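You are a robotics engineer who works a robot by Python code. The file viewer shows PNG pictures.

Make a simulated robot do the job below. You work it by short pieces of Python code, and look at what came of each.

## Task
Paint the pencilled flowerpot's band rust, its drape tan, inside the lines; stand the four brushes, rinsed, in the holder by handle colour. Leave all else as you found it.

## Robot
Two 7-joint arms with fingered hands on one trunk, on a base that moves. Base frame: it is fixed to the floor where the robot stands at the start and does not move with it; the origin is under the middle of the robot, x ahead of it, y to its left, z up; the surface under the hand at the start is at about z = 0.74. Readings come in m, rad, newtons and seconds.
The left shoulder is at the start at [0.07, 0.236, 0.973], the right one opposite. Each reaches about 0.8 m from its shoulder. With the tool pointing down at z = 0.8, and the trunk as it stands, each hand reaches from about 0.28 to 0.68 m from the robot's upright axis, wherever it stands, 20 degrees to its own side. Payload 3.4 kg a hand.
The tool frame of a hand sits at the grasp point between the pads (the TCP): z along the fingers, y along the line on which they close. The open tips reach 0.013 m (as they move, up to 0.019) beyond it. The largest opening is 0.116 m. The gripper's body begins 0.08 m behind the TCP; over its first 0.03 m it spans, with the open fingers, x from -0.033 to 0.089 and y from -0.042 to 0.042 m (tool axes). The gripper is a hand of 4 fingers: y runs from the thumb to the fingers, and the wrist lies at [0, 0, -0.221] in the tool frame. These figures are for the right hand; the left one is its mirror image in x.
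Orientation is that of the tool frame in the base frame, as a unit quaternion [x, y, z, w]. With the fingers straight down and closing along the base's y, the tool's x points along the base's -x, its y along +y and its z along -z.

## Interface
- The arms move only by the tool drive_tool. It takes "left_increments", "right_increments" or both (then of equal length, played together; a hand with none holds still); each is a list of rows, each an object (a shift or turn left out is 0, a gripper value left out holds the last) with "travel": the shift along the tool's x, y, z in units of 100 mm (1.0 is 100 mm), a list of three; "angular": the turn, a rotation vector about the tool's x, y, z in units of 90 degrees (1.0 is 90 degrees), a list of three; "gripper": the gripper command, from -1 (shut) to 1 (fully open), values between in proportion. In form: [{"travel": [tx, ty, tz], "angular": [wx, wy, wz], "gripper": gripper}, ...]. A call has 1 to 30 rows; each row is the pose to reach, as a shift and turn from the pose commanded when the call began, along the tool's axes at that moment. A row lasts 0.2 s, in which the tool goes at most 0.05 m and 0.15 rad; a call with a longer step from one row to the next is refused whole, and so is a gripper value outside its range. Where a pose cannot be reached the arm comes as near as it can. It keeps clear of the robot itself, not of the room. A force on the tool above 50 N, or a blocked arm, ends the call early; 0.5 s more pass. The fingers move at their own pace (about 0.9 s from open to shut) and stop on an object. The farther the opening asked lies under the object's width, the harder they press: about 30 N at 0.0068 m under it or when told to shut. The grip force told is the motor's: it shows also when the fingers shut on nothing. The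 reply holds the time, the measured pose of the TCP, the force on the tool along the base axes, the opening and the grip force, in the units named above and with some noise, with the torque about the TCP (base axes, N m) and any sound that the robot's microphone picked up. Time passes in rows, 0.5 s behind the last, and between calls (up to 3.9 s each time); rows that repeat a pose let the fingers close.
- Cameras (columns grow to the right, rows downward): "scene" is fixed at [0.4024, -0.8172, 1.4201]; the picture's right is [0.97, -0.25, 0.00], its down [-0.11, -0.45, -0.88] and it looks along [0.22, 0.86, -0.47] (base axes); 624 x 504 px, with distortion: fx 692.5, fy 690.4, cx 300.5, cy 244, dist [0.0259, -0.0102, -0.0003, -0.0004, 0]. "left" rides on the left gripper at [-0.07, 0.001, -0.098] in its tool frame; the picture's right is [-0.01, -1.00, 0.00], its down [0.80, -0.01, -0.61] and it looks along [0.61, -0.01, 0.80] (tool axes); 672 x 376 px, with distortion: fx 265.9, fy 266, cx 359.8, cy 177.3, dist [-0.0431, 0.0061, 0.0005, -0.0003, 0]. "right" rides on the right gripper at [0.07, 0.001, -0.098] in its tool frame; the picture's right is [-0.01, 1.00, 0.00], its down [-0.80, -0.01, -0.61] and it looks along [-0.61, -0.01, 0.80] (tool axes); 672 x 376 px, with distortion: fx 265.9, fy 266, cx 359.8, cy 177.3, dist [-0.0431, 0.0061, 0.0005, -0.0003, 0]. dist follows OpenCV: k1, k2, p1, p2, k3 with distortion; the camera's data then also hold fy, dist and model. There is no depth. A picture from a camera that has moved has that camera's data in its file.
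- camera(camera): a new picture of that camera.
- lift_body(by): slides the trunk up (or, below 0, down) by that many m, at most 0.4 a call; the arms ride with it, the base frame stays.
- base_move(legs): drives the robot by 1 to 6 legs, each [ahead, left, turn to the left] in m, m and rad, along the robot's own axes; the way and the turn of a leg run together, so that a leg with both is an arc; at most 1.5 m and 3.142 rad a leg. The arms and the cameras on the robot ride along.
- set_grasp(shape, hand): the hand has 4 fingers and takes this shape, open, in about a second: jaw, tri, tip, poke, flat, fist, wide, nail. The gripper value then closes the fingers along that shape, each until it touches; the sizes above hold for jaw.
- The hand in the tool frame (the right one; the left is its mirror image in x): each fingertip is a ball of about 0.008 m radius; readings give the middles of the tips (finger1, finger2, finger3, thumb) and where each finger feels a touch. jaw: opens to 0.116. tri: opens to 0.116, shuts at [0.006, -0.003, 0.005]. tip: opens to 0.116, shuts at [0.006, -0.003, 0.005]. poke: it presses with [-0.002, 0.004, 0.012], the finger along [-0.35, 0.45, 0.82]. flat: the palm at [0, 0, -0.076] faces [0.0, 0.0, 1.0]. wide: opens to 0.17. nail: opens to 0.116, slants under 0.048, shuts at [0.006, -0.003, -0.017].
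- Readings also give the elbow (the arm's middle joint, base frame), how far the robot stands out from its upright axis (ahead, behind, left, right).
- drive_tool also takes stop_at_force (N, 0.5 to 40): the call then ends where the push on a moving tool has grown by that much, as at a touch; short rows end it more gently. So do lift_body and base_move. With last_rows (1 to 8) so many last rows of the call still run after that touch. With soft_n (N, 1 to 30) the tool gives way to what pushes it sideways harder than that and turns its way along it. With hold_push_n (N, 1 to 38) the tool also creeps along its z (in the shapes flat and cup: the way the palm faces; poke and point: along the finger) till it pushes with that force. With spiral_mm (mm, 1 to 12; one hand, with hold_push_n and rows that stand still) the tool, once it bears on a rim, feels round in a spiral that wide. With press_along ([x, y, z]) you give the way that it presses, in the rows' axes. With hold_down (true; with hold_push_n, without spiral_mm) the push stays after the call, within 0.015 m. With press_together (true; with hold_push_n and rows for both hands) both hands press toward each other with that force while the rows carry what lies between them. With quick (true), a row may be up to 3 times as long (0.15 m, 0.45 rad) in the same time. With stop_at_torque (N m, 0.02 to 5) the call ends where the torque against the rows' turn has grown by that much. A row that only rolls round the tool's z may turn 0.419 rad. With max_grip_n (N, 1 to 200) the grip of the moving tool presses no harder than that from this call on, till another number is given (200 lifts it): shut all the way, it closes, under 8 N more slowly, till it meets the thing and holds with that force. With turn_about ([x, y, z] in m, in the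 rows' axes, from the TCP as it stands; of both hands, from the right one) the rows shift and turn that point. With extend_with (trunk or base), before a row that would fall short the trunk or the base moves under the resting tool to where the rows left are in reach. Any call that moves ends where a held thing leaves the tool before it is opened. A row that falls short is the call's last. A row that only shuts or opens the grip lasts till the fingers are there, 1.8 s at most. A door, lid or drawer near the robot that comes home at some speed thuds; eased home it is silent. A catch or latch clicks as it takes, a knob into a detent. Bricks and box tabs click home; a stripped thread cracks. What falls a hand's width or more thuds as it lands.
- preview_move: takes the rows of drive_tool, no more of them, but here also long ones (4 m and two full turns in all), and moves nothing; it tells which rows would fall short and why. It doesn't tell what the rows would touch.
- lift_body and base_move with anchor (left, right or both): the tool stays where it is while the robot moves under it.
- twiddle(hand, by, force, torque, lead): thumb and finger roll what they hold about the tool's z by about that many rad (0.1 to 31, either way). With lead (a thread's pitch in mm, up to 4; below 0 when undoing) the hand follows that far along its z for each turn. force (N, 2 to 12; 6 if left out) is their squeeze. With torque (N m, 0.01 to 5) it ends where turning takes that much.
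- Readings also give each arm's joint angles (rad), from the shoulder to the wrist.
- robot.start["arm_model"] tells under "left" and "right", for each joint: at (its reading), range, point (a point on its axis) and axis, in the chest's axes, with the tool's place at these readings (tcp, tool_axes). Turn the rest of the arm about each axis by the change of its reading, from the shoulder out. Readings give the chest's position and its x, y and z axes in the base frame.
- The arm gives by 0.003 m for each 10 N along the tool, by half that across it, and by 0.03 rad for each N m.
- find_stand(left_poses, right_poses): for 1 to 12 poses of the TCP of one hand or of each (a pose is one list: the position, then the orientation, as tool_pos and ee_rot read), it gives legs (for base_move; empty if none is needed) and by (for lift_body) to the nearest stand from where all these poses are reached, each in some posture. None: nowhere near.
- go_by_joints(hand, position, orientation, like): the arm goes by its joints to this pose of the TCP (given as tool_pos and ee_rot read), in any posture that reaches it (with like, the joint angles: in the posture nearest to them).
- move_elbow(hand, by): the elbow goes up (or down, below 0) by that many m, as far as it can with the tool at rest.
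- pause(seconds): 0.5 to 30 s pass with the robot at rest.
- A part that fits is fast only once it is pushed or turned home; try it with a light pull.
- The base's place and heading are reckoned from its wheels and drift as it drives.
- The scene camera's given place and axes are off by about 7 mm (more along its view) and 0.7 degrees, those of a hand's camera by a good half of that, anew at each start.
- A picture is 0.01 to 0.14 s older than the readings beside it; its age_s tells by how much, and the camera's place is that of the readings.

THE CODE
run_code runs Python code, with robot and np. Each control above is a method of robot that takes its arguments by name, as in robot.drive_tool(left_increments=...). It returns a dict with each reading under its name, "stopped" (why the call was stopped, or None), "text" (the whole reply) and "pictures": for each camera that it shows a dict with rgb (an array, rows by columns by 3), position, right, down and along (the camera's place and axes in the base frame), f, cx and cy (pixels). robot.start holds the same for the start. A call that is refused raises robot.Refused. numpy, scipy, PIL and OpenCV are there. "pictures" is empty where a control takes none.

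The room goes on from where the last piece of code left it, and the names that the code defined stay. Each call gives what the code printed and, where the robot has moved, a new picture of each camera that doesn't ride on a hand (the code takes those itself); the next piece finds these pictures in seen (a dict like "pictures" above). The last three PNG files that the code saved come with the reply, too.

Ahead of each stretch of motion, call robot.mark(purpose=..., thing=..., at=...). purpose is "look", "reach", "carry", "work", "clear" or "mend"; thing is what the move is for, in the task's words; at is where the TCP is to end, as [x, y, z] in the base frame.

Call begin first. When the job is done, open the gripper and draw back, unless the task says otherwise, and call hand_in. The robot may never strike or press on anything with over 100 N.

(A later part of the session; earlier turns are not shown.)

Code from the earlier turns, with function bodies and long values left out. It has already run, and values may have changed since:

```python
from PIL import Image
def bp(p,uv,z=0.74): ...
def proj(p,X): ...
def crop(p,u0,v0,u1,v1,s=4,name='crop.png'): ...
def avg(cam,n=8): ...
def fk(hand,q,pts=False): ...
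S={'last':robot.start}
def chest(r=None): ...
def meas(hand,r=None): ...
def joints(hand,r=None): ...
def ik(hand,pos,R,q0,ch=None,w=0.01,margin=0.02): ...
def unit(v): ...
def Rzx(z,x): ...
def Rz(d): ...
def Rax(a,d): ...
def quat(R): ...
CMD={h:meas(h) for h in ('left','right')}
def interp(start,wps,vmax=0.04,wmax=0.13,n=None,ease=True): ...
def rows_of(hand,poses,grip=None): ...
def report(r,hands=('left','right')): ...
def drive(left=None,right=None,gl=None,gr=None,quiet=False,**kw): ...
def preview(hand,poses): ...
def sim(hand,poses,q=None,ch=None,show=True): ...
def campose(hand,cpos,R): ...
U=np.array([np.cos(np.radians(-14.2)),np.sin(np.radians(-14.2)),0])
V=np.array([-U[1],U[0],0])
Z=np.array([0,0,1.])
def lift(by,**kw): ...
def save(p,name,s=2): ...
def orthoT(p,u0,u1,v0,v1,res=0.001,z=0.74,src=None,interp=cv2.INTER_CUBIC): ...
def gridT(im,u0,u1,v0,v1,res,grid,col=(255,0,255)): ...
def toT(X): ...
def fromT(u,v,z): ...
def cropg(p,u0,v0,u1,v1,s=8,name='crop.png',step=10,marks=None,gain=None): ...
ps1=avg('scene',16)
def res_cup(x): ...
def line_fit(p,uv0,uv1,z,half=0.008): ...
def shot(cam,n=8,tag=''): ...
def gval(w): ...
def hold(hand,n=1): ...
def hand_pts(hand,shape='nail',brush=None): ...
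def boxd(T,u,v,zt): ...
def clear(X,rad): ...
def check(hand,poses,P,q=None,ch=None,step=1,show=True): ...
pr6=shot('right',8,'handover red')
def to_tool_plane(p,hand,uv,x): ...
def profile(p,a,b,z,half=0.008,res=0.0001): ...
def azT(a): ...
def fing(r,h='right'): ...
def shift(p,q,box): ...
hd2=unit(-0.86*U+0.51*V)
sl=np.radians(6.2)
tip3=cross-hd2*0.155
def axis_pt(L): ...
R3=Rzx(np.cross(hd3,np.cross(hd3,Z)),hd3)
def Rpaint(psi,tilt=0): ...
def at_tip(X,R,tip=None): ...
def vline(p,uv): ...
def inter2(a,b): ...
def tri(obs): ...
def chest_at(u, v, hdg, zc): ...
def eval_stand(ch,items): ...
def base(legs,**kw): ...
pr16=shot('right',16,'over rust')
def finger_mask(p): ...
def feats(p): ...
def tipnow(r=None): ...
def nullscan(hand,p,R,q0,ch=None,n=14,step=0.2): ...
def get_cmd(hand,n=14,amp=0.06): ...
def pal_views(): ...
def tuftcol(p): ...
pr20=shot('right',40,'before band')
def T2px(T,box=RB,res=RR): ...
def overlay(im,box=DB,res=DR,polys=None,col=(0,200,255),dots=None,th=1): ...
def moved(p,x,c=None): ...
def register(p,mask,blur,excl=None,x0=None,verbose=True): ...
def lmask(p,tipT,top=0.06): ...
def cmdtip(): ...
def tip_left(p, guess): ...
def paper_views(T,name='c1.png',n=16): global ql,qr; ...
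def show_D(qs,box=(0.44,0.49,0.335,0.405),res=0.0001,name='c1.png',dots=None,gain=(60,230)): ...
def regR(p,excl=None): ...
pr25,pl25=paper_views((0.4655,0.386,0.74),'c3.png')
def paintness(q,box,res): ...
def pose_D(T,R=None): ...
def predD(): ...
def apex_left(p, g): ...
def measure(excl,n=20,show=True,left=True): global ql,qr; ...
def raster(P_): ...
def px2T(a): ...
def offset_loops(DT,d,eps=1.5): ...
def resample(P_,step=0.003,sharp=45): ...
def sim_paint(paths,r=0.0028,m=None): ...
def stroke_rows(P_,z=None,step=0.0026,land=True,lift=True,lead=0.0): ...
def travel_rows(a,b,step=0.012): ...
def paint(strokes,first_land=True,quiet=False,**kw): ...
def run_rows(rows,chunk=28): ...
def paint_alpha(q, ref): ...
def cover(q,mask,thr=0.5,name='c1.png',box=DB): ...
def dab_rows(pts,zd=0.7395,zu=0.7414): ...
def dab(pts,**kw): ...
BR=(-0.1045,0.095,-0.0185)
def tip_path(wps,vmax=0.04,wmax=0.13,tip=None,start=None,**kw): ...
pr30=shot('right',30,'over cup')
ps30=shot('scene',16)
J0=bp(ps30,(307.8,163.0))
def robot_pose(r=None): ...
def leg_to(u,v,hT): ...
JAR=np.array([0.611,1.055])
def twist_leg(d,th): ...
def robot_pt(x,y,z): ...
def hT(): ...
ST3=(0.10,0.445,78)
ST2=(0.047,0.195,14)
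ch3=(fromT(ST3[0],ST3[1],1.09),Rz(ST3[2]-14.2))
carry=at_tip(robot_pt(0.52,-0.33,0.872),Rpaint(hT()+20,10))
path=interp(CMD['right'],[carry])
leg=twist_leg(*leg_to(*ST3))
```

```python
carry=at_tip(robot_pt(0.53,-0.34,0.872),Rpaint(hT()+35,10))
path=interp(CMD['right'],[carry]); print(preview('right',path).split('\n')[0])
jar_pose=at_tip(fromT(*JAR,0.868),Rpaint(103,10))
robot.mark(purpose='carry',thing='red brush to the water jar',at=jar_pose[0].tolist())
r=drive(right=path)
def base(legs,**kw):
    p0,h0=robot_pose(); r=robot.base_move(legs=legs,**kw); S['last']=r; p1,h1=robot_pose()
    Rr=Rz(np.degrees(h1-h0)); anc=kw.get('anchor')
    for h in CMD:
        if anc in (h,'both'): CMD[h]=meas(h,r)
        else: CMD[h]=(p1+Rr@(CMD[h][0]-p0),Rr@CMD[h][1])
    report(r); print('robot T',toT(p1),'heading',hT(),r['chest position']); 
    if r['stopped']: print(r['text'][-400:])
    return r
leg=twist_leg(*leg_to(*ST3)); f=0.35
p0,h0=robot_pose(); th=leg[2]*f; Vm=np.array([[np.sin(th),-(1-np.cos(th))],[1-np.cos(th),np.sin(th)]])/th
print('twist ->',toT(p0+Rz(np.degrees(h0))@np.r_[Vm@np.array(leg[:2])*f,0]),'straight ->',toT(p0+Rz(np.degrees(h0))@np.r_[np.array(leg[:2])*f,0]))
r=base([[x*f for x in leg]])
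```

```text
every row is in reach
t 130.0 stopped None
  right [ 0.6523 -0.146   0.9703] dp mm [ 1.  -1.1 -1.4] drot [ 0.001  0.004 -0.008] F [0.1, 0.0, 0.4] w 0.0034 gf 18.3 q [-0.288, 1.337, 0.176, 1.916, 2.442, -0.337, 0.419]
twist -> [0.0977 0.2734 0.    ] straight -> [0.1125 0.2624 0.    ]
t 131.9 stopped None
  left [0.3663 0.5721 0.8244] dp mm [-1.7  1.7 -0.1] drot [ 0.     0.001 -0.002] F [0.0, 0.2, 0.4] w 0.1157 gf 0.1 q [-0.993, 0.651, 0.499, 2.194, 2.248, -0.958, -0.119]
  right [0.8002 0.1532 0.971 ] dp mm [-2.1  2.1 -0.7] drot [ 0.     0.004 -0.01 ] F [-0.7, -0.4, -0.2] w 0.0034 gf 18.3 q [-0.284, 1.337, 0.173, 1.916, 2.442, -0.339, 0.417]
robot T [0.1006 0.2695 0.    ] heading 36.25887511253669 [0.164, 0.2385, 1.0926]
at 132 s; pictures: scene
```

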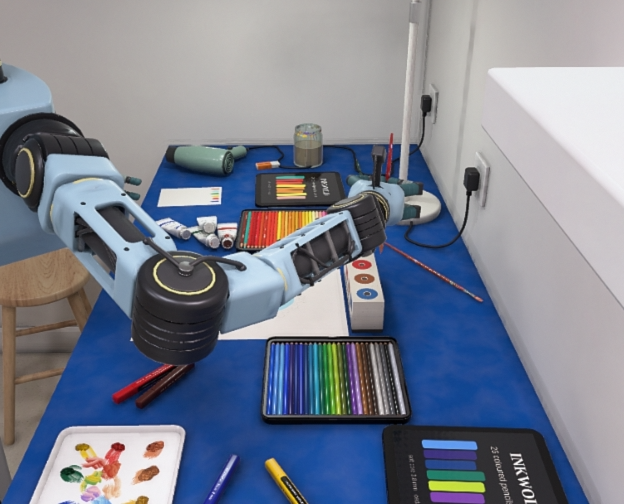

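```python
pr31=shot('right',12,'passing holder'); save(pr31,'c1.png')
r=base([twist_leg(*leg_to(*ST3))])
CMD['right']=get_cmd('right')[:2]
path=tip_path([((JAR[0]+0.004,JAR[1]-0.02,0.868),Rpaint(103,10))]); print(len(path),preview('right',path).split('\n')[0]); print(cmdtip())
r=drive(right=path); fing(r)
pr32=shot('right',16,'over jar'); save(pr32,'right.png')
```

```text
t 134.6 stopped None
  left [0.1335 0.7911 0.8233] dp mm [-6.9 -1.1 -1.2] drot [0.    0.    0.003] F [-0.9, 0.0, -0.6] w 0.1157 gf 0.0 q [-0.993, 0.651, 0.499, 2.194, 2.246, -0.958, -0.119]
  right [0.7376 0.763  0.9706] dp mm [-5.7  2.  -1.1] drot [-0.003  0.003 -0.006] F [0.1, 0.7, 0.1] w 0.0033 gf 17.6 q [-0.284, 1.337, 0.173, 1.916, 2.442, -0.339, 0.417]
robot T [0.0994 0.4442 0.    ] heading 77.28265324390364 [0.2033, 0.4065, 1.0926]
6 every row is in reach
[0.5425 0.8855 0.8711]
t 136.4 stopped None
  right [0.8495 0.8887 0.9672] dp mm [-1.4 -0.2 -0.5] drot [-0.002  0.003  0.005] F [-0.2, -0.6, -0.9] w 0.0028 gf 18.0 q [0.829, 0.892, -0.595, 1.176, 1.981, -0.522, 0.609]
  w 0.0028 gf 18.0 meanF None 
  tips [[0.0186, 0.0087, -0.0184], [-0.0187, 0.0081, -0.0188], [-0.0193, -0.0075, -0.0196], [0.0192, -0.0085, -0.0189]] 
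  touch [[0.0176, 0.0037, -0.0184], [-0.0184, 0.0038, -0.0196], [-0.0188, -0.0031, -0.0186], [0.0194, -0.0038, -0.018]]
at 136 s; pictures: scene, c1.png, right.png
```

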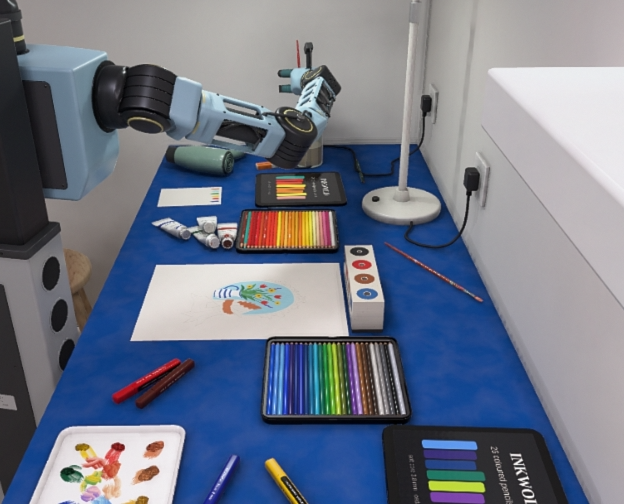

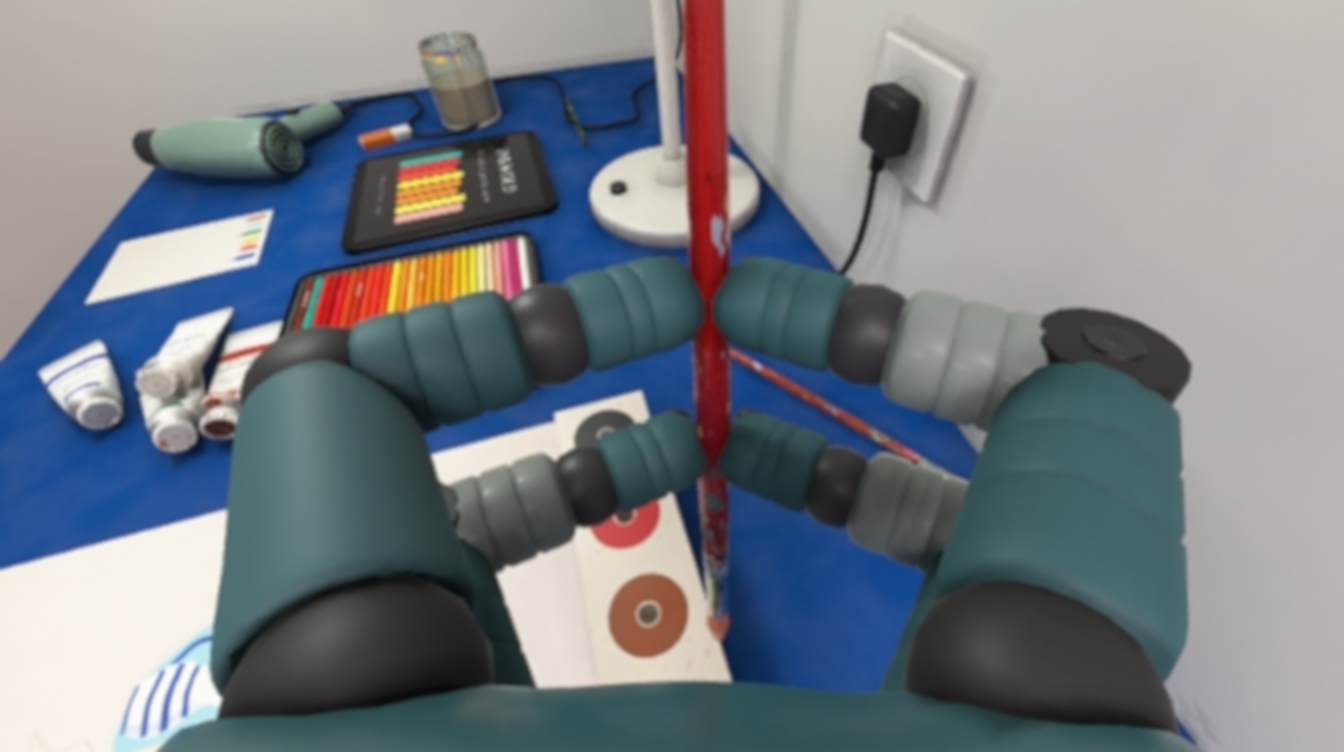

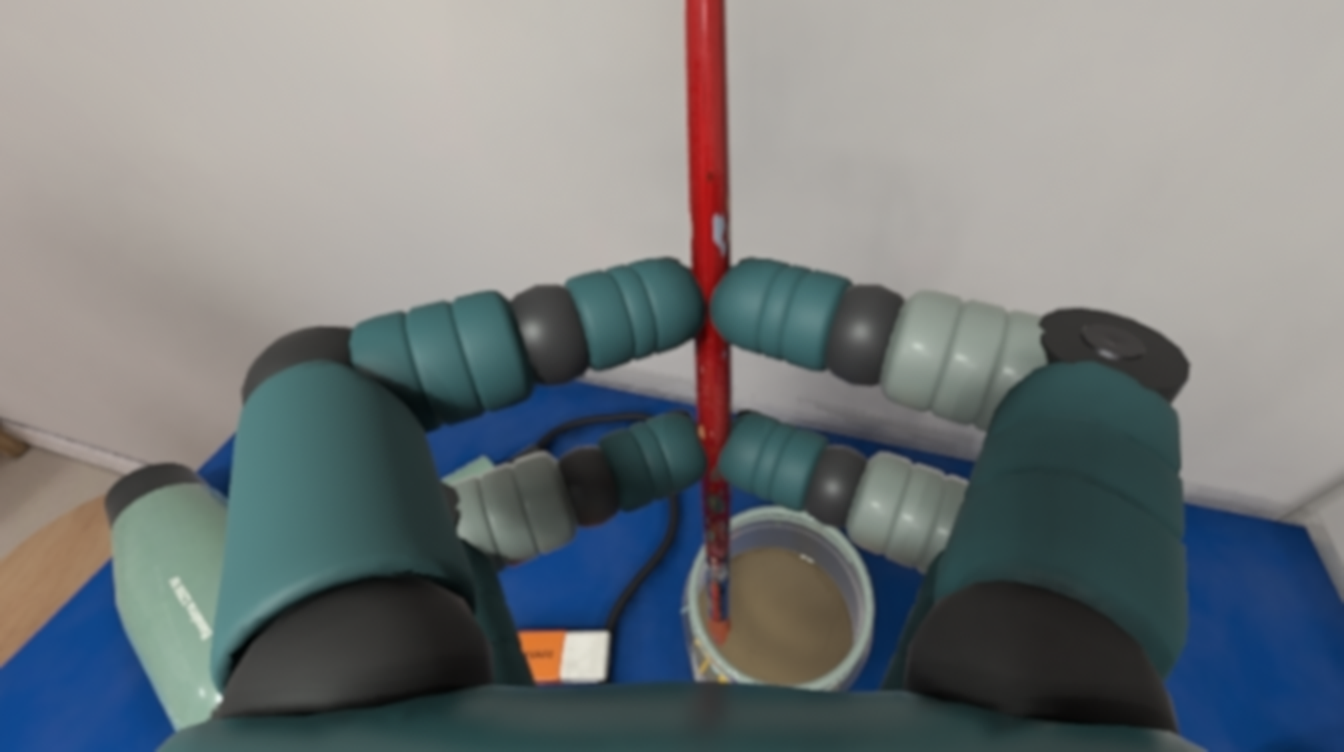

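```python
Image.fromarray(np.hstack([cropg(p,335,100,385,330,5,'c1.png',step=10) for p in (pr20,pr25,pr30,pr31,pr32)])).save('c1.png')
cropg(pr32,335,245,445,350,9,'c2.png',step=10)
```

```text
at 136 s; pictures: c1.png, c2.png
```

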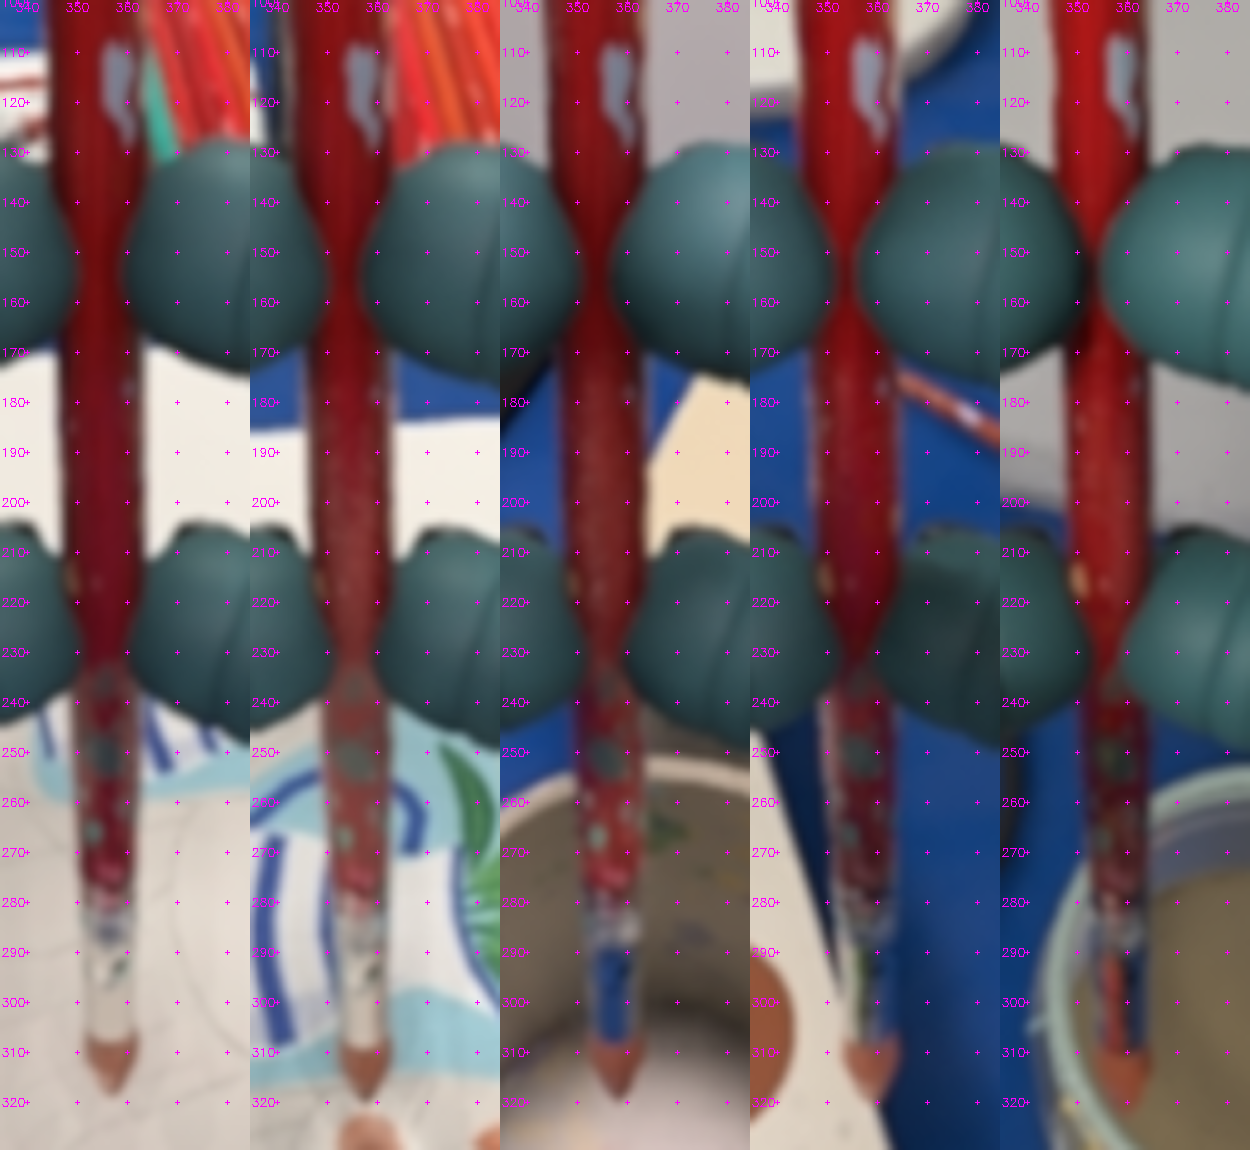

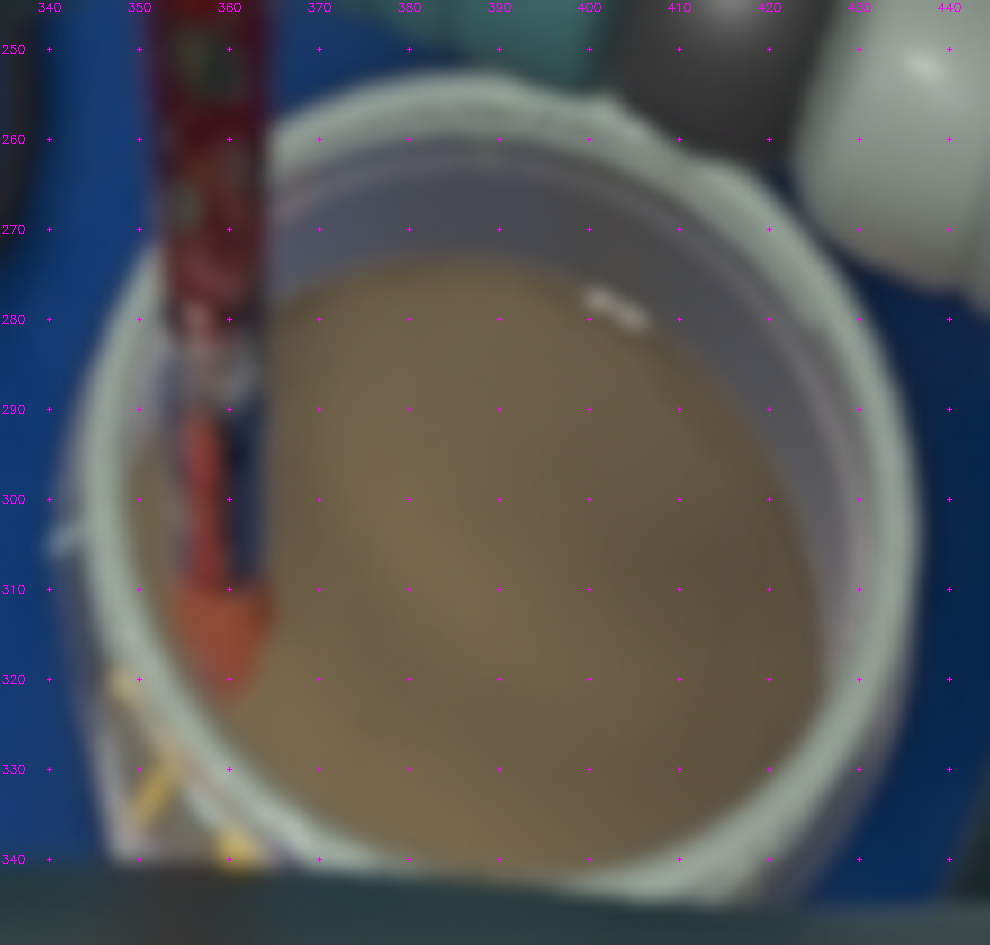

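```python
def fit_circle(P_):
    A=np.c_[2*P_[:,:2],np.ones(len(P_))]; s=np.linalg.lstsq(A,(P_[:,:2]**2).sum(1),rcond=None)[0]; return s[:2],np.sqrt(s[2]+s[0]**2+s[1]**2)
rimJ=[(345.7,298),(347,285),(351,274),(366,260),(376,256),(388,254.7),(416,265),(425,274.5),(431,286),(434.3,302),(431.5,320),(423,333),(412,341),(370,339.5),(359,331),(351,319)]
watJ=[(366,279),(376,274.5),(386,273),(398,275.5),(410,283),(420,295),(425,308),(426.3,318)]
def corr_right(p):  # mount error seen on the fingertips: shift of the true camera in the tool frame
    tp,tR=meas('right',p['read']); q=dict(p); q['position']=p['position']+tR@np.array([-0.004,0.0025,0]); return q
q=corr_right(pr32)
for z in (0.835,0.845,0.855): print('rim',z,fit_circle(toT(bp(q,rimJ,z))))
for z in (0.79,0.80,0.81): print('water',z,fit_circle(toT(bp(q,watJ,z))))
print(cmdtip(),tipnow())
print('rim tri',toT(tri([(ps30,(307.7,127.0)),(q,(390,299))])[0]))
```

```text
rim 0.835 (array([0.6326, 1.0626]), np.float64(0.034330270003059854))
rim 0.845 (array([0.6324, 1.0591]), np.float64(0.0327204516685986))
rim 0.855 (array([0.6322, 1.0556]), np.float64(0.031110633334219907))
water 0.79 (array([0.6333, 1.064 ]), np.float64(0.03507649729432295))
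water 0.8 (array([0.6331, 1.0611]), np.float64(0.03371828846539686))
water 0.81 (array([0.6329, 1.0582]), np.float64(0.0323600796365608))
[0.615 1.035 0.868] [0.6137 1.0343 0.8676]
rim tri [0.6215 1.0563 0.8458]
at 136 s; pictures: none, as the robot has not moved
```

```python
JARc=np.array([0.632,1.059]); RJ=Rpaint(103,6)
def swish(c,z,R,tip=None,cycles=3,amp=0.011,per=6):
    return [at_tip(fromT(c[0]+amp*np.sin(2*np.pi*k/per)*min(1,k/2),c[1]+0.6*amp*(np.cos(2*np.pi*k/per))*min(1,k/3,(cycles*per-k)/2),z),R,tip) for k in range(1,cycles*per+1)]
cj=JARc-azT(103)@np.stack([U,V],1)*0.004
path=tip_path([((*cj,0.855),RJ),((*cj,0.780),RJ)],vmax=0.02)
robot.mark(purpose='work',thing='rinse the red brush in the water jar',at=path[-1][0].tolist())
r=drive(right=path,gr=-1,max_grip_n=11); fing(r)
pr33=shot('right',10,'in jar'); save(pr33,'c1.png')
if abs(r['right_ft_force'][2])<2:
    r=drive(right=swish(cj,0.779,RJ)+tip_path([((*cj,0.815),RJ)],start=at_tip(fromT(*cj,0.779),RJ),vmax=0.015)); fing(r)
    pr34=shot('right',16,'rinsed'); print(tuftcol(pr34),tuftcol(pr32),tuftcol(pr16))
    Image.fromarray(np.hstack([cropg(p,325,265,395,340,7,'c2.png',step=0) for p in (pr16,pr32,pr34)])).save('c2.png')
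```

```text
t 139.2 stopped None
  right [0.8728 0.8963 0.8822] dp mm [-0.2 -0.6  0.2] drot [-0.001  0.003 -0.003] F [0.2, -0.5, 0.4] w 0.0029 gf 10.6 q [0.775, 0.614, -0.335, 0.768, 2.14, -0.675, 0.045]
  w 0.0029 gf 10.6 meanF None 
  tips [[0.0198, 0.0076, -0.0171], [-0.0184, 0.0094, -0.0177], [-0.0186, -0.0092, -0.0179], [0.0192, -0.009, -0.0179]] 
  touch [[0.0176, 0.0039, -0.017], [-0.0191, 0.0039, -0.0176], [-0.0197, -0.0031, -0.0183], [0.0181, -0.0028, -0.0172]]
t 144.0 stopped None
  right [0.8743 0.8963 0.9172] dp mm [ 1.3 -0.6  0.2] drot [-0.     0.002 -0.002] F [-0.2, 0.1, 0.8] w 0.003 gf 10.8 q [0.792, 0.696, -0.417, 0.878, 2.143, -0.625, 0.176]
  w 0.003 gf 10.8 meanF None 
  tips [[0.0194, 0.0079, -0.0188], [-0.0184, 0.0094, -0.0177], [-0.0186, -0.0092, -0.0179], [0.0187, -0.0079, -0.0184]] 
  touch [[0.0178, 0.0034, -0.0168], [-0.0196, 0.0037, -0.0173], [-0.0188, -0.0031, -0.0176], [0.018, -0.003, -0.0169]]
[46. 43. 47.] [128.  69.  54.] [152. 115.  77.]
at 144 s; pictures: scene, c1.png, c2.png
```

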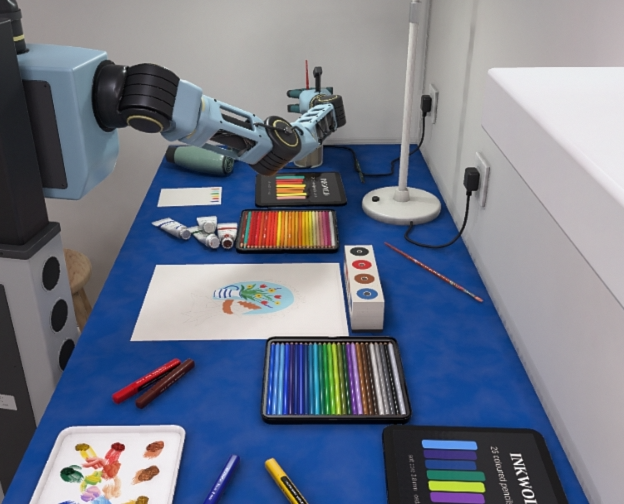

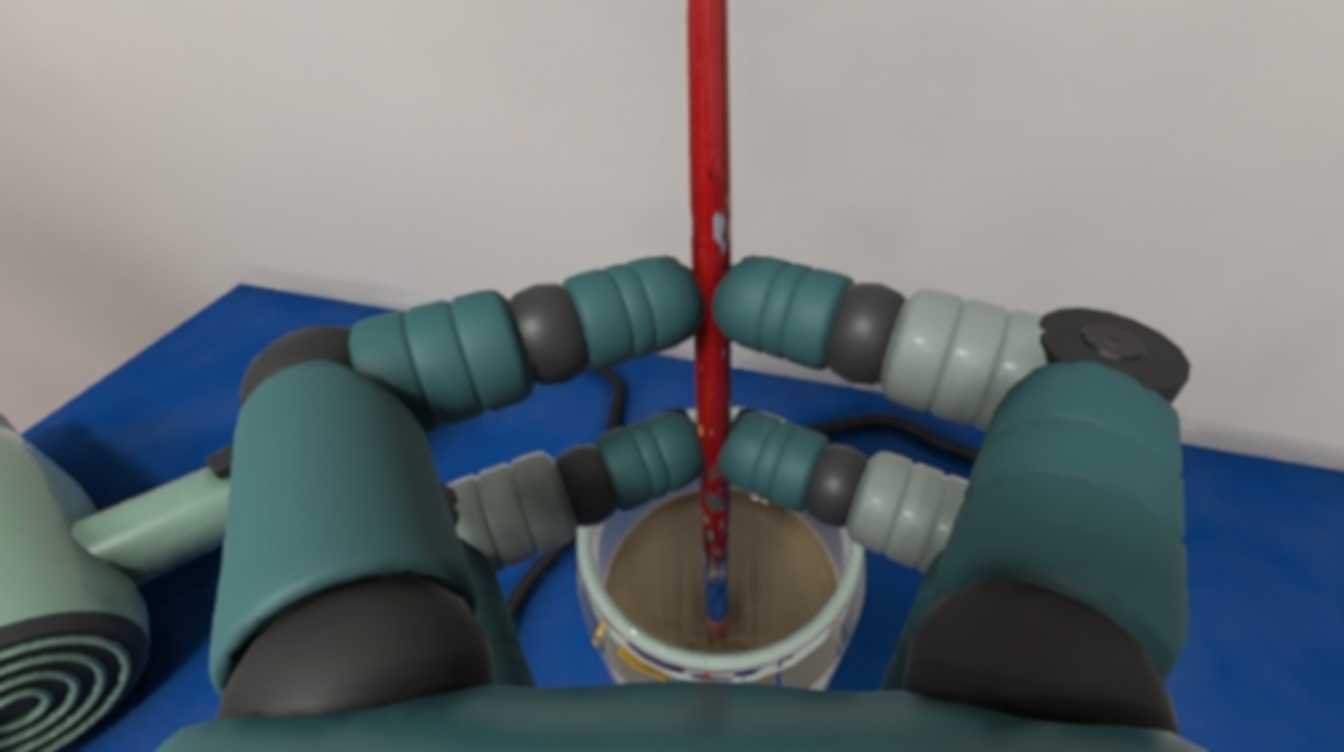

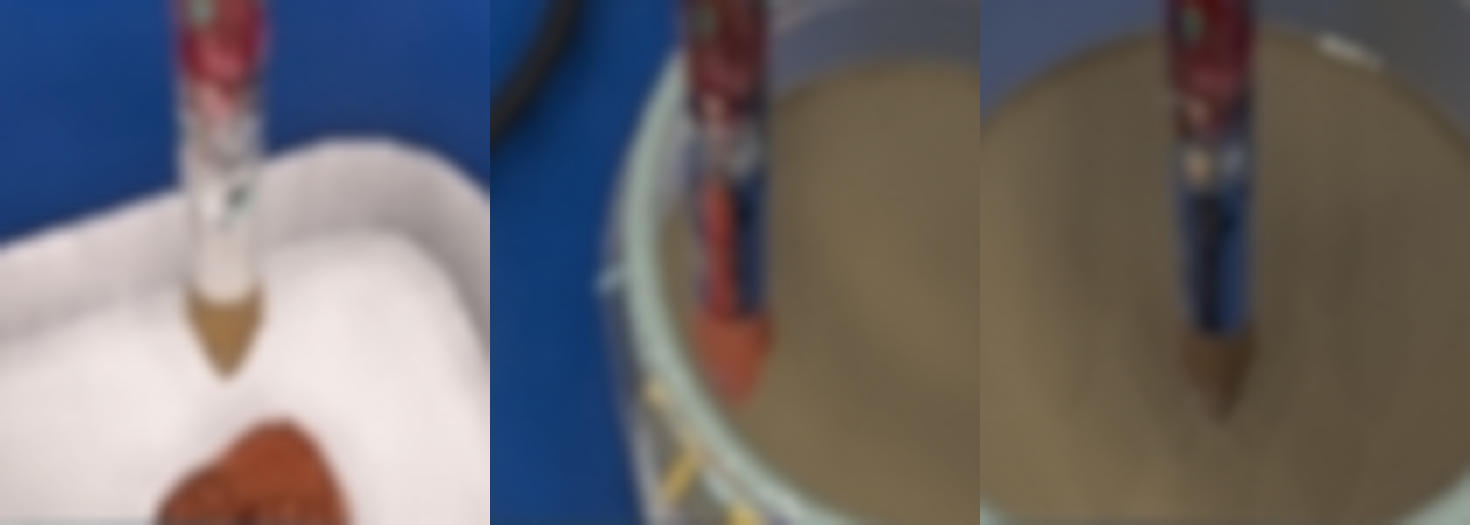

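```python
r=drive(right=tip_path([((*cj,0.862),RJ)],vmax=0.016),gr=-1,max_grip_n=9); fing(r)
pr35=shot('right',24,'rinsed out')
Image.fromarray(np.hstack([cropg(p,340,285,380,335,12,'c2.png',step=0) for p in (pr16,pr32,pr35)])).save('c2.png')
print(pr35['rgbf'][313:326,357:364].round().astype(int)[::2,::2])
print(r['text'][-500:])
```

```text
t 145.3 stopped None
  right [0.8735 0.8977 0.9645] dp mm [0.5 0.8 0.5] drot [-0.001  0.003 -0.001] F [-0.2, 0.0, -0.3] w 0.0033 gf 9.2 q [0.845, 0.77, -0.478, 0.983, 2.072, -0.595, 0.365]
  w 0.0033 gf 9.2 meanF None 
  tips [[0.0188, 0.0074, -0.0177], [-0.0184, 0.0094, -0.0177], [-0.0186, -0.0092, -0.0179], [0.0187, -0.0079, -0.0184]] 
  touch [[0.0178, 0.0043, -0.016], [-0.0194, 0.0041, -0.0177], [-0.0195, -0.0026, -0.018], [0.0182, -0.0025, -0.0154]]
[[[ 66  62  51]
  [ 58  51  47]
  [ 61  52  50]
  [ 84  70  55]]

 [[ 77  59  41]
  [ 69  52  36]
  [ 66  50  34]
  [ 82  66  46]]

 [[ 77  57  40]
  [ 68  49  32]
  [ 64  47  30]
  [ 92  76  55]]

 [[ 75  56  44]
  [ 65  46  33]
  [ 66  49  33]
  [107  91  68]]

 [[ 80  65  60]
  [ 65  48  40]
  [ 81  65  48]
  [121 105  79]]

 [[ 85  72  67]
  [ 67  52  44]
  [101  85  64]
  [128 111  84]]

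 [[107  92  76]
  [ 97  81  64]
  [124 107  82]
  [130 114  85]]]
-0.0177], [-0.0195, -0.0026, -0.018], [0.0182, -0.0025, -0.0154]]
right_joint angles: [0.845, 0.77, -0.478, 0.983, 2.072, -0.595, 0.365]
right_elbow: [0.6838, 0.432, 0.9727]
right joints allow a turn about the tool's z of: [2.967, -3.316]
trunk travel left (down, up): [-0.599, 0.341]
robot x, y, heading: [0.2053, 0.4063, 1.101]
stands out: [0.739, 0.263, 0.488, 0.53]
chest position: [0.2034, 0.4078, 1.0913]
chest axes: [[0.4505, 0.8928, -0.0016], [-0.8928, 0.4505, 0.0002], [0.0009, 0.0014, 1.0]]
at 145 s; pictures: scene, c2.png
```

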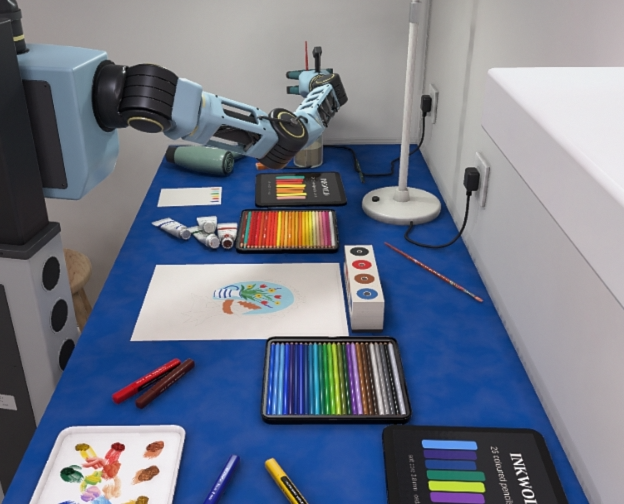

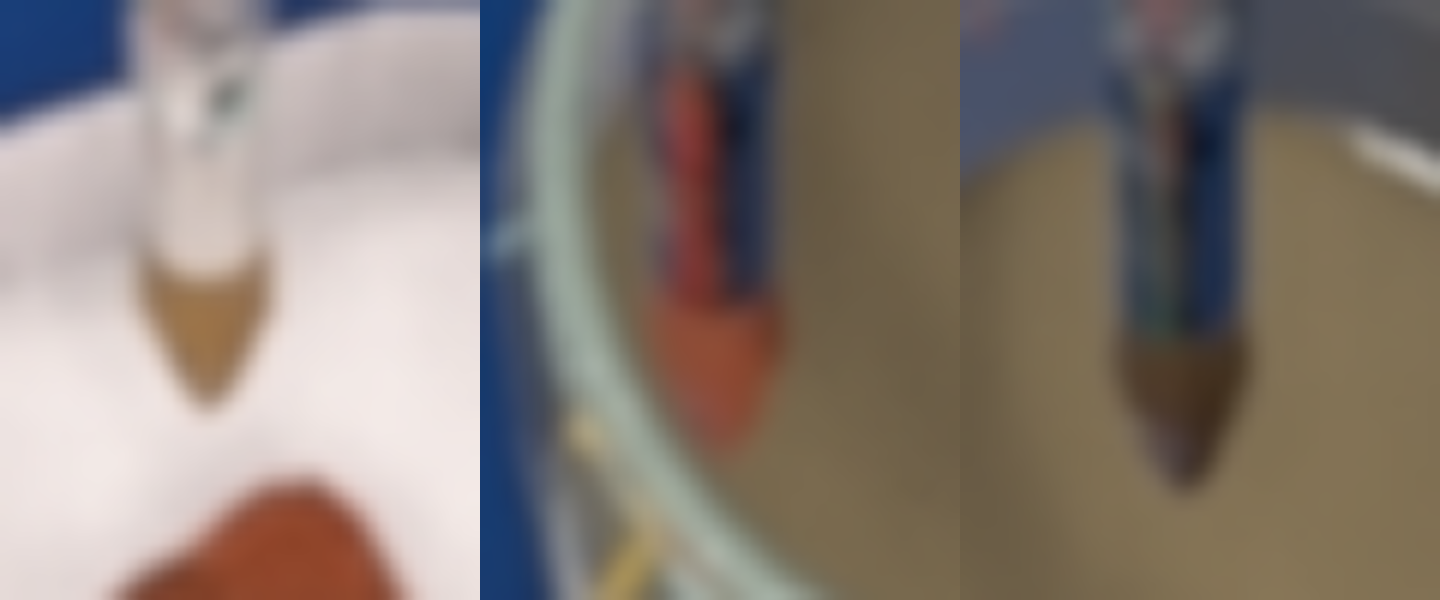

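```python
import inspect
ps=shot('scene',8); pr=shot('right',8); pl=shot('left',8)
save(ps,'s.png'); save(pr,'r.png'); save(pl,'l.png')
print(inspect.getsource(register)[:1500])
```

```text
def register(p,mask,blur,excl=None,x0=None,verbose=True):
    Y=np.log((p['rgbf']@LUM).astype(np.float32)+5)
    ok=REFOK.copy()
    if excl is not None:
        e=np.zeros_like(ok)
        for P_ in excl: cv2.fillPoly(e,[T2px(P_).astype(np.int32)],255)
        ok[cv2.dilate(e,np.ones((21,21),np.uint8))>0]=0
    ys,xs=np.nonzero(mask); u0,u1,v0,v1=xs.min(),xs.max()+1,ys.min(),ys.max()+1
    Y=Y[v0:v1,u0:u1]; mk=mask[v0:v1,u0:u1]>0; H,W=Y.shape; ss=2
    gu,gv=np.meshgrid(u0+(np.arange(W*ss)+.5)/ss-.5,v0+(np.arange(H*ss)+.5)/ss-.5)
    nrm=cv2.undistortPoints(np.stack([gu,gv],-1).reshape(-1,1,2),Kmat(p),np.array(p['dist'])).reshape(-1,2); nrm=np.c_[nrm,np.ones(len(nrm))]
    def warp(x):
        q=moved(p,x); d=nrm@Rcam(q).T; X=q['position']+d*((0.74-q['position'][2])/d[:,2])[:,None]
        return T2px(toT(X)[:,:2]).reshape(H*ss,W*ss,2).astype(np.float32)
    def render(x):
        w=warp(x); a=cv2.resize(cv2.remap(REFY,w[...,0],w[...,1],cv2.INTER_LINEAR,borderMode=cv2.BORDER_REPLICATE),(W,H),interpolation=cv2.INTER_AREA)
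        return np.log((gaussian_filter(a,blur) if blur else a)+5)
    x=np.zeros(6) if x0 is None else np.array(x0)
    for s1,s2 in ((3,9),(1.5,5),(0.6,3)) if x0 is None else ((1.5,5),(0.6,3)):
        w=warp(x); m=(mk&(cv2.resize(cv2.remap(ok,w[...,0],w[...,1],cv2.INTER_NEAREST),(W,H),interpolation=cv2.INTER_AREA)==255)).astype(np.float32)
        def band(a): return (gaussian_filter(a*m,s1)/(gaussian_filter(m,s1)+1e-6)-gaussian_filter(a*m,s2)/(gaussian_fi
at 145 s; pictures: s.png, r.png, l.png
```

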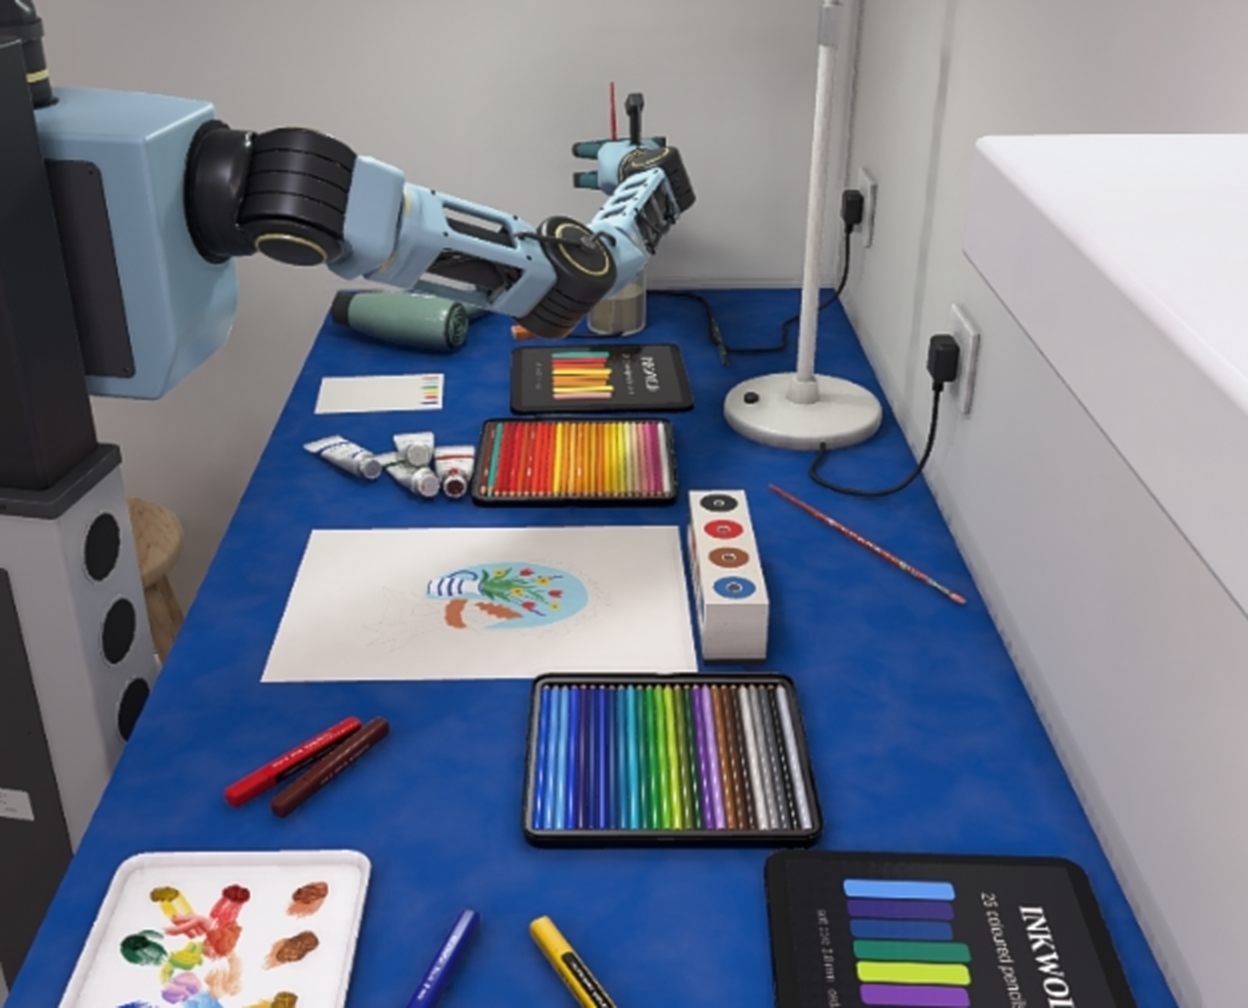

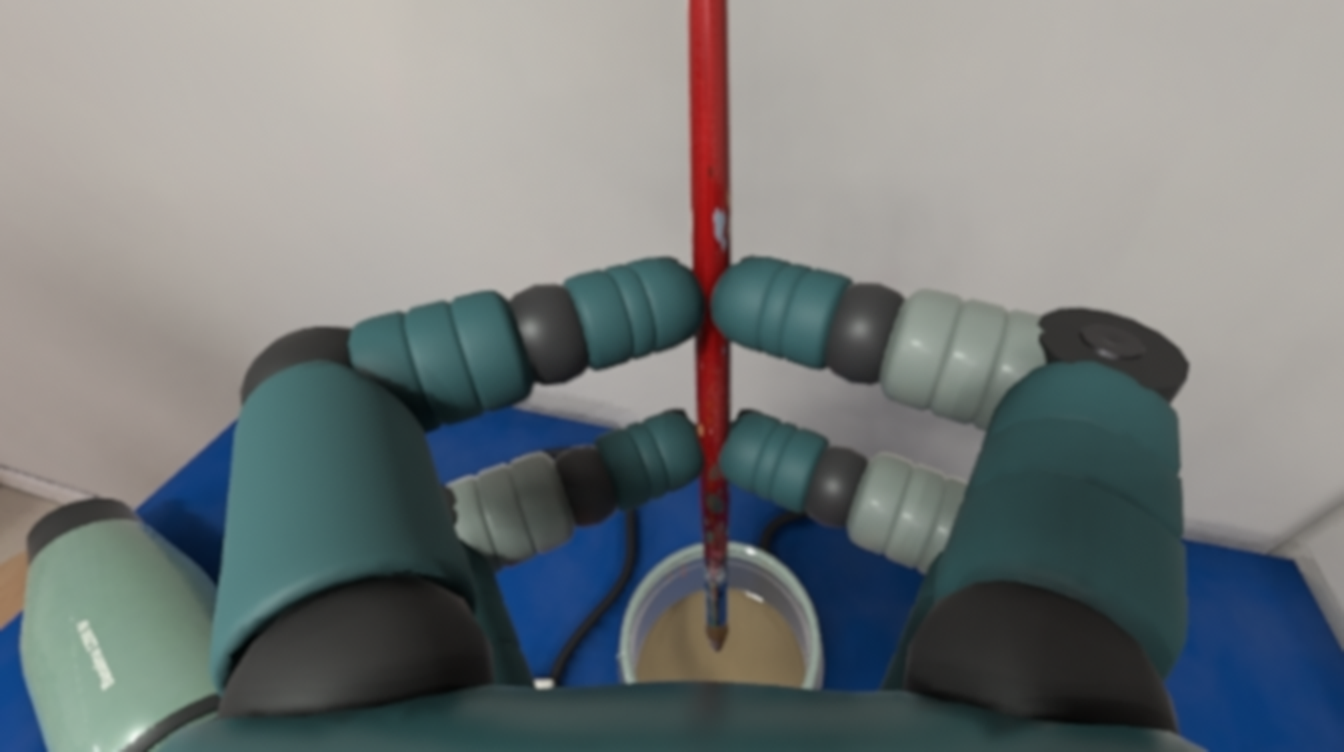

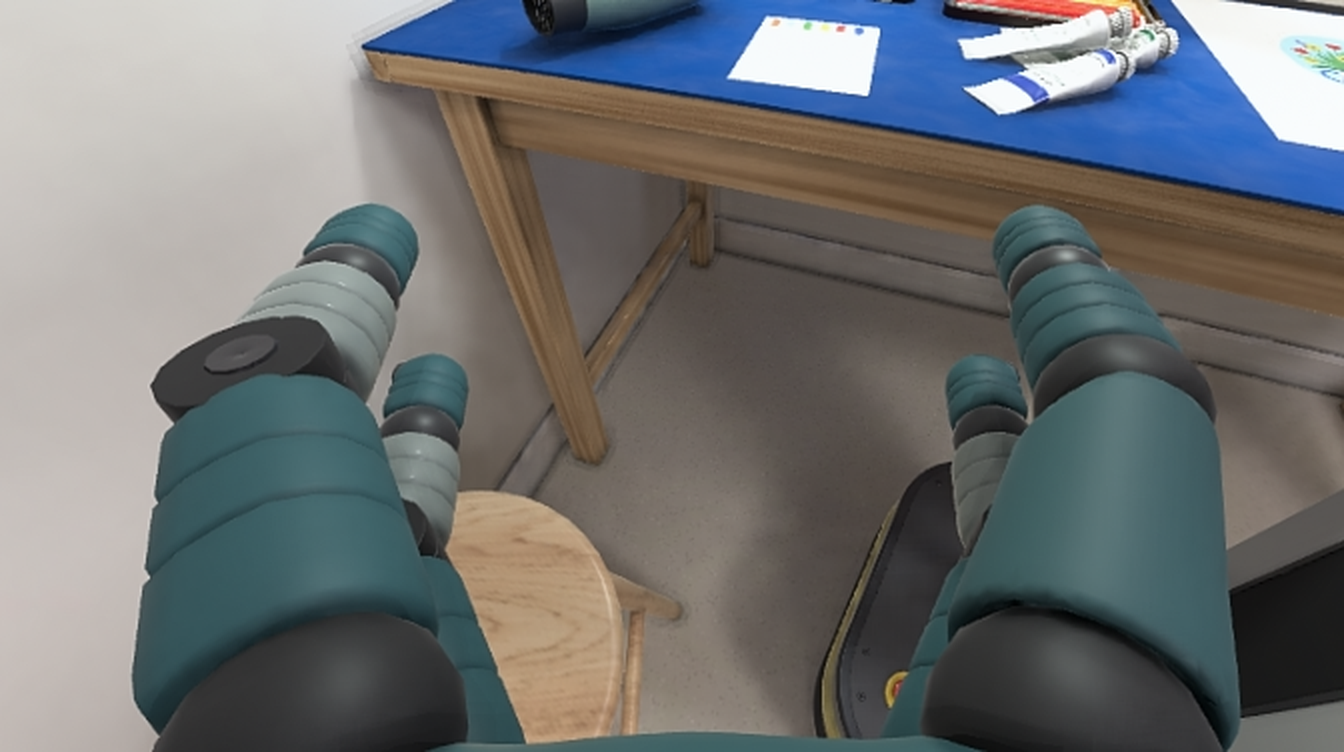

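```python
print('R3',np.round(R3,3),'tip3',toT(tip3),'hd2',toT(hd2),'sl',np.degrees(sl),'axis .1045',toT(axis_pt(0.1045)), 'TCP was',toT(np.array([0.4439,0.0062,0.7356])))
carry=at_tip(robot_pt(0.53,-0.34,0.872),Rpaint(hT()+35,10))
P1=interp(CMD['right'],[carry],vmax=0.035)
print(preview('right',P1)[:300])
qc=sim('right',P1[-1:],show=True)
ch2=chest_at(*ST2,1.0913)
h2=np.radians(ST2[2]-14.2); p2=fromT(ST2[0],ST2[1],0)
c2=at_tip(p2+Rz(ST2[2]-14.2)@np.array([0.53,-0.34,0.872]),Rpaint(ST2[2]+35,10))
tcp3=np.array([0.4439,0.0062,0.7356])
P2=interp(c2,[(tcp3+Z*0.05,R3),(tcp3,R3)],vmax=0.035,wmax=0.14)
print(len(P2))
q=check('right',P2,hand_pts('right',brush=(-0.1045,0.095,-0.018)),q=qc,ch=ch2,step=2)
print(robot.start['arm_model']['right'])
```

```text
R3 [[-0.705  0.705 -0.077]
 [ 0.701  0.709  0.076]
 [ 0.108  0.    -0.994]] tip3 [0.5223 0.0579 0.74  ] hd2 [-0.8601  0.5101  0.    ] sl 6.2 axis .1045 [0.433  0.1109 0.7526] TCP was [0.4288 0.1149 0.7356]
every row is in reach
right fingertips at the last pose, as now bent (base frame): [[0.753, 0.748, 0.994], [0.755, 0.741, 0.956], [0.737, 0.739, 0.956], [0.737, 0.744, 0.994]]
[0.743 0.761 0.972] [-0.1   1.02  0.21  1.89  1.89 -0.61  0.76] 0.0 0.0 elb [0.66 0.27 0.95] wr [0.77 0.55 1.01]
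18
0 [0.66  0.024 0.966] [-0.52  0.7   0.85  2.02  1.83 -0.88  0.7 ] 0.0 0.0 elb [ 0.24 -0.19  0.91] {}
2 [0.629 0.036 0.942] [-0.56  0.74  0.87  2.02  1.86 -1.04  0.53] 0.0 0.0 elb [ 0.24 -0.2   0.92] {}
4 [0.598 0.048 0.918] [-0.61  0.8   0.86  2.05  1.85 -1.17  0.4 ] 0.0 0.0 elb [ 0.24 -0.21  0.94] {}
6 [0.567 0.06  0.894] [-0.65  0.87  0.84  2.1   1.8  -1.26  0.31] 0.0 0.0 elb [ 0.25 -0.22  0.95] {}
8 [0.537 0.072 0.87 ] [-0.7   0.95  0.79  2.17  1.73 -1.32  0.25] 0.0 0.0 elb [ 0.26 -0.22  0.97] {}
10 [0.506 0.085 0.846] [-0.74  1.07  0.72  2.25  1.64 -1.35  0.23] 0.0 0.0 elb [ 0.28 -0.23  0.99] {}
12 [0.475 0.097 0.822] [-0.76  1.25  0.61  2.33  1.54 -1.34  0.27] 0.0 0.0 elb [ 0.32 -0.23  1.02] {}
14 [0.444 0.109 0.798] [-0.81  1.59  0.51  2.4   1.49 -1.23  0.37] 0.0 0.0 elb [ 0.38 -0.21  1.09] {}
16 [0.429 0.115 0.752] [-1.02  1.88  0.51  2.36  1.4  -1.03  0.49] 0.0 0.0 elb [ 0.42 -0.16  1.12] {'table': 0.015}
17 [0.429 0.115 0.736] [-1.08  1.92  0.51  2.33  1.36 -0.97  0.51] 0.0 0.0 elb [ 0.43 -0.15  1.12] {'table': -0.002}
worst {'table': -0.002, 'cup': 0.179, 'sharp': 0.194, 'holder': 0.225, 'wall': 0.24}
{'at': [1.56416, 0.46565, -1.12417, 1.70571, 1.6256, -2.01097, -0.32044], 'range': [[-1.15192, 2.96706], [-0.40143, 2.56563], [-2.56563, 2.56563], [0.03491, 2.51327], [-2.86234, 2.86234], [-2.00713, 2.00713], [-3.00197, 3.00197]], 'point': [[0.0676, -0.1702, 0.0001], [0.0676, -0.2371, 0.0], [0.1409, -0.2739, -0.0003], [0.3236, -0.3368, 0.0112], [0.3781, -0.2631, 0.0543], [0.4365, -0.0859, 0.1426], [0.4367, -0.0859, 0.0876]], 'axis': [[0.0, -1.0, -0.001], [-0.0042, 0.001, -1.0], [0.8935, -0.449, -0.0042], [-0.1902, -0.3869, 0.9023], [0.2829, 0.8585, 0.4278], [0.9491, -0.3149, 0.0042], [0.0046, 0.0004, -1.0]], 'slides': [False, False, False, False, False, False,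 False], 'tcp': [0.4375, -0.0858, -0.0788], 'tool_axes': [[-1.0, -0.0001, -0.0046], [-0.0001, 1.0, 0.0004], [0.0046, 0.0004, -1.0]]}
at 145 s; pictures: scene
```

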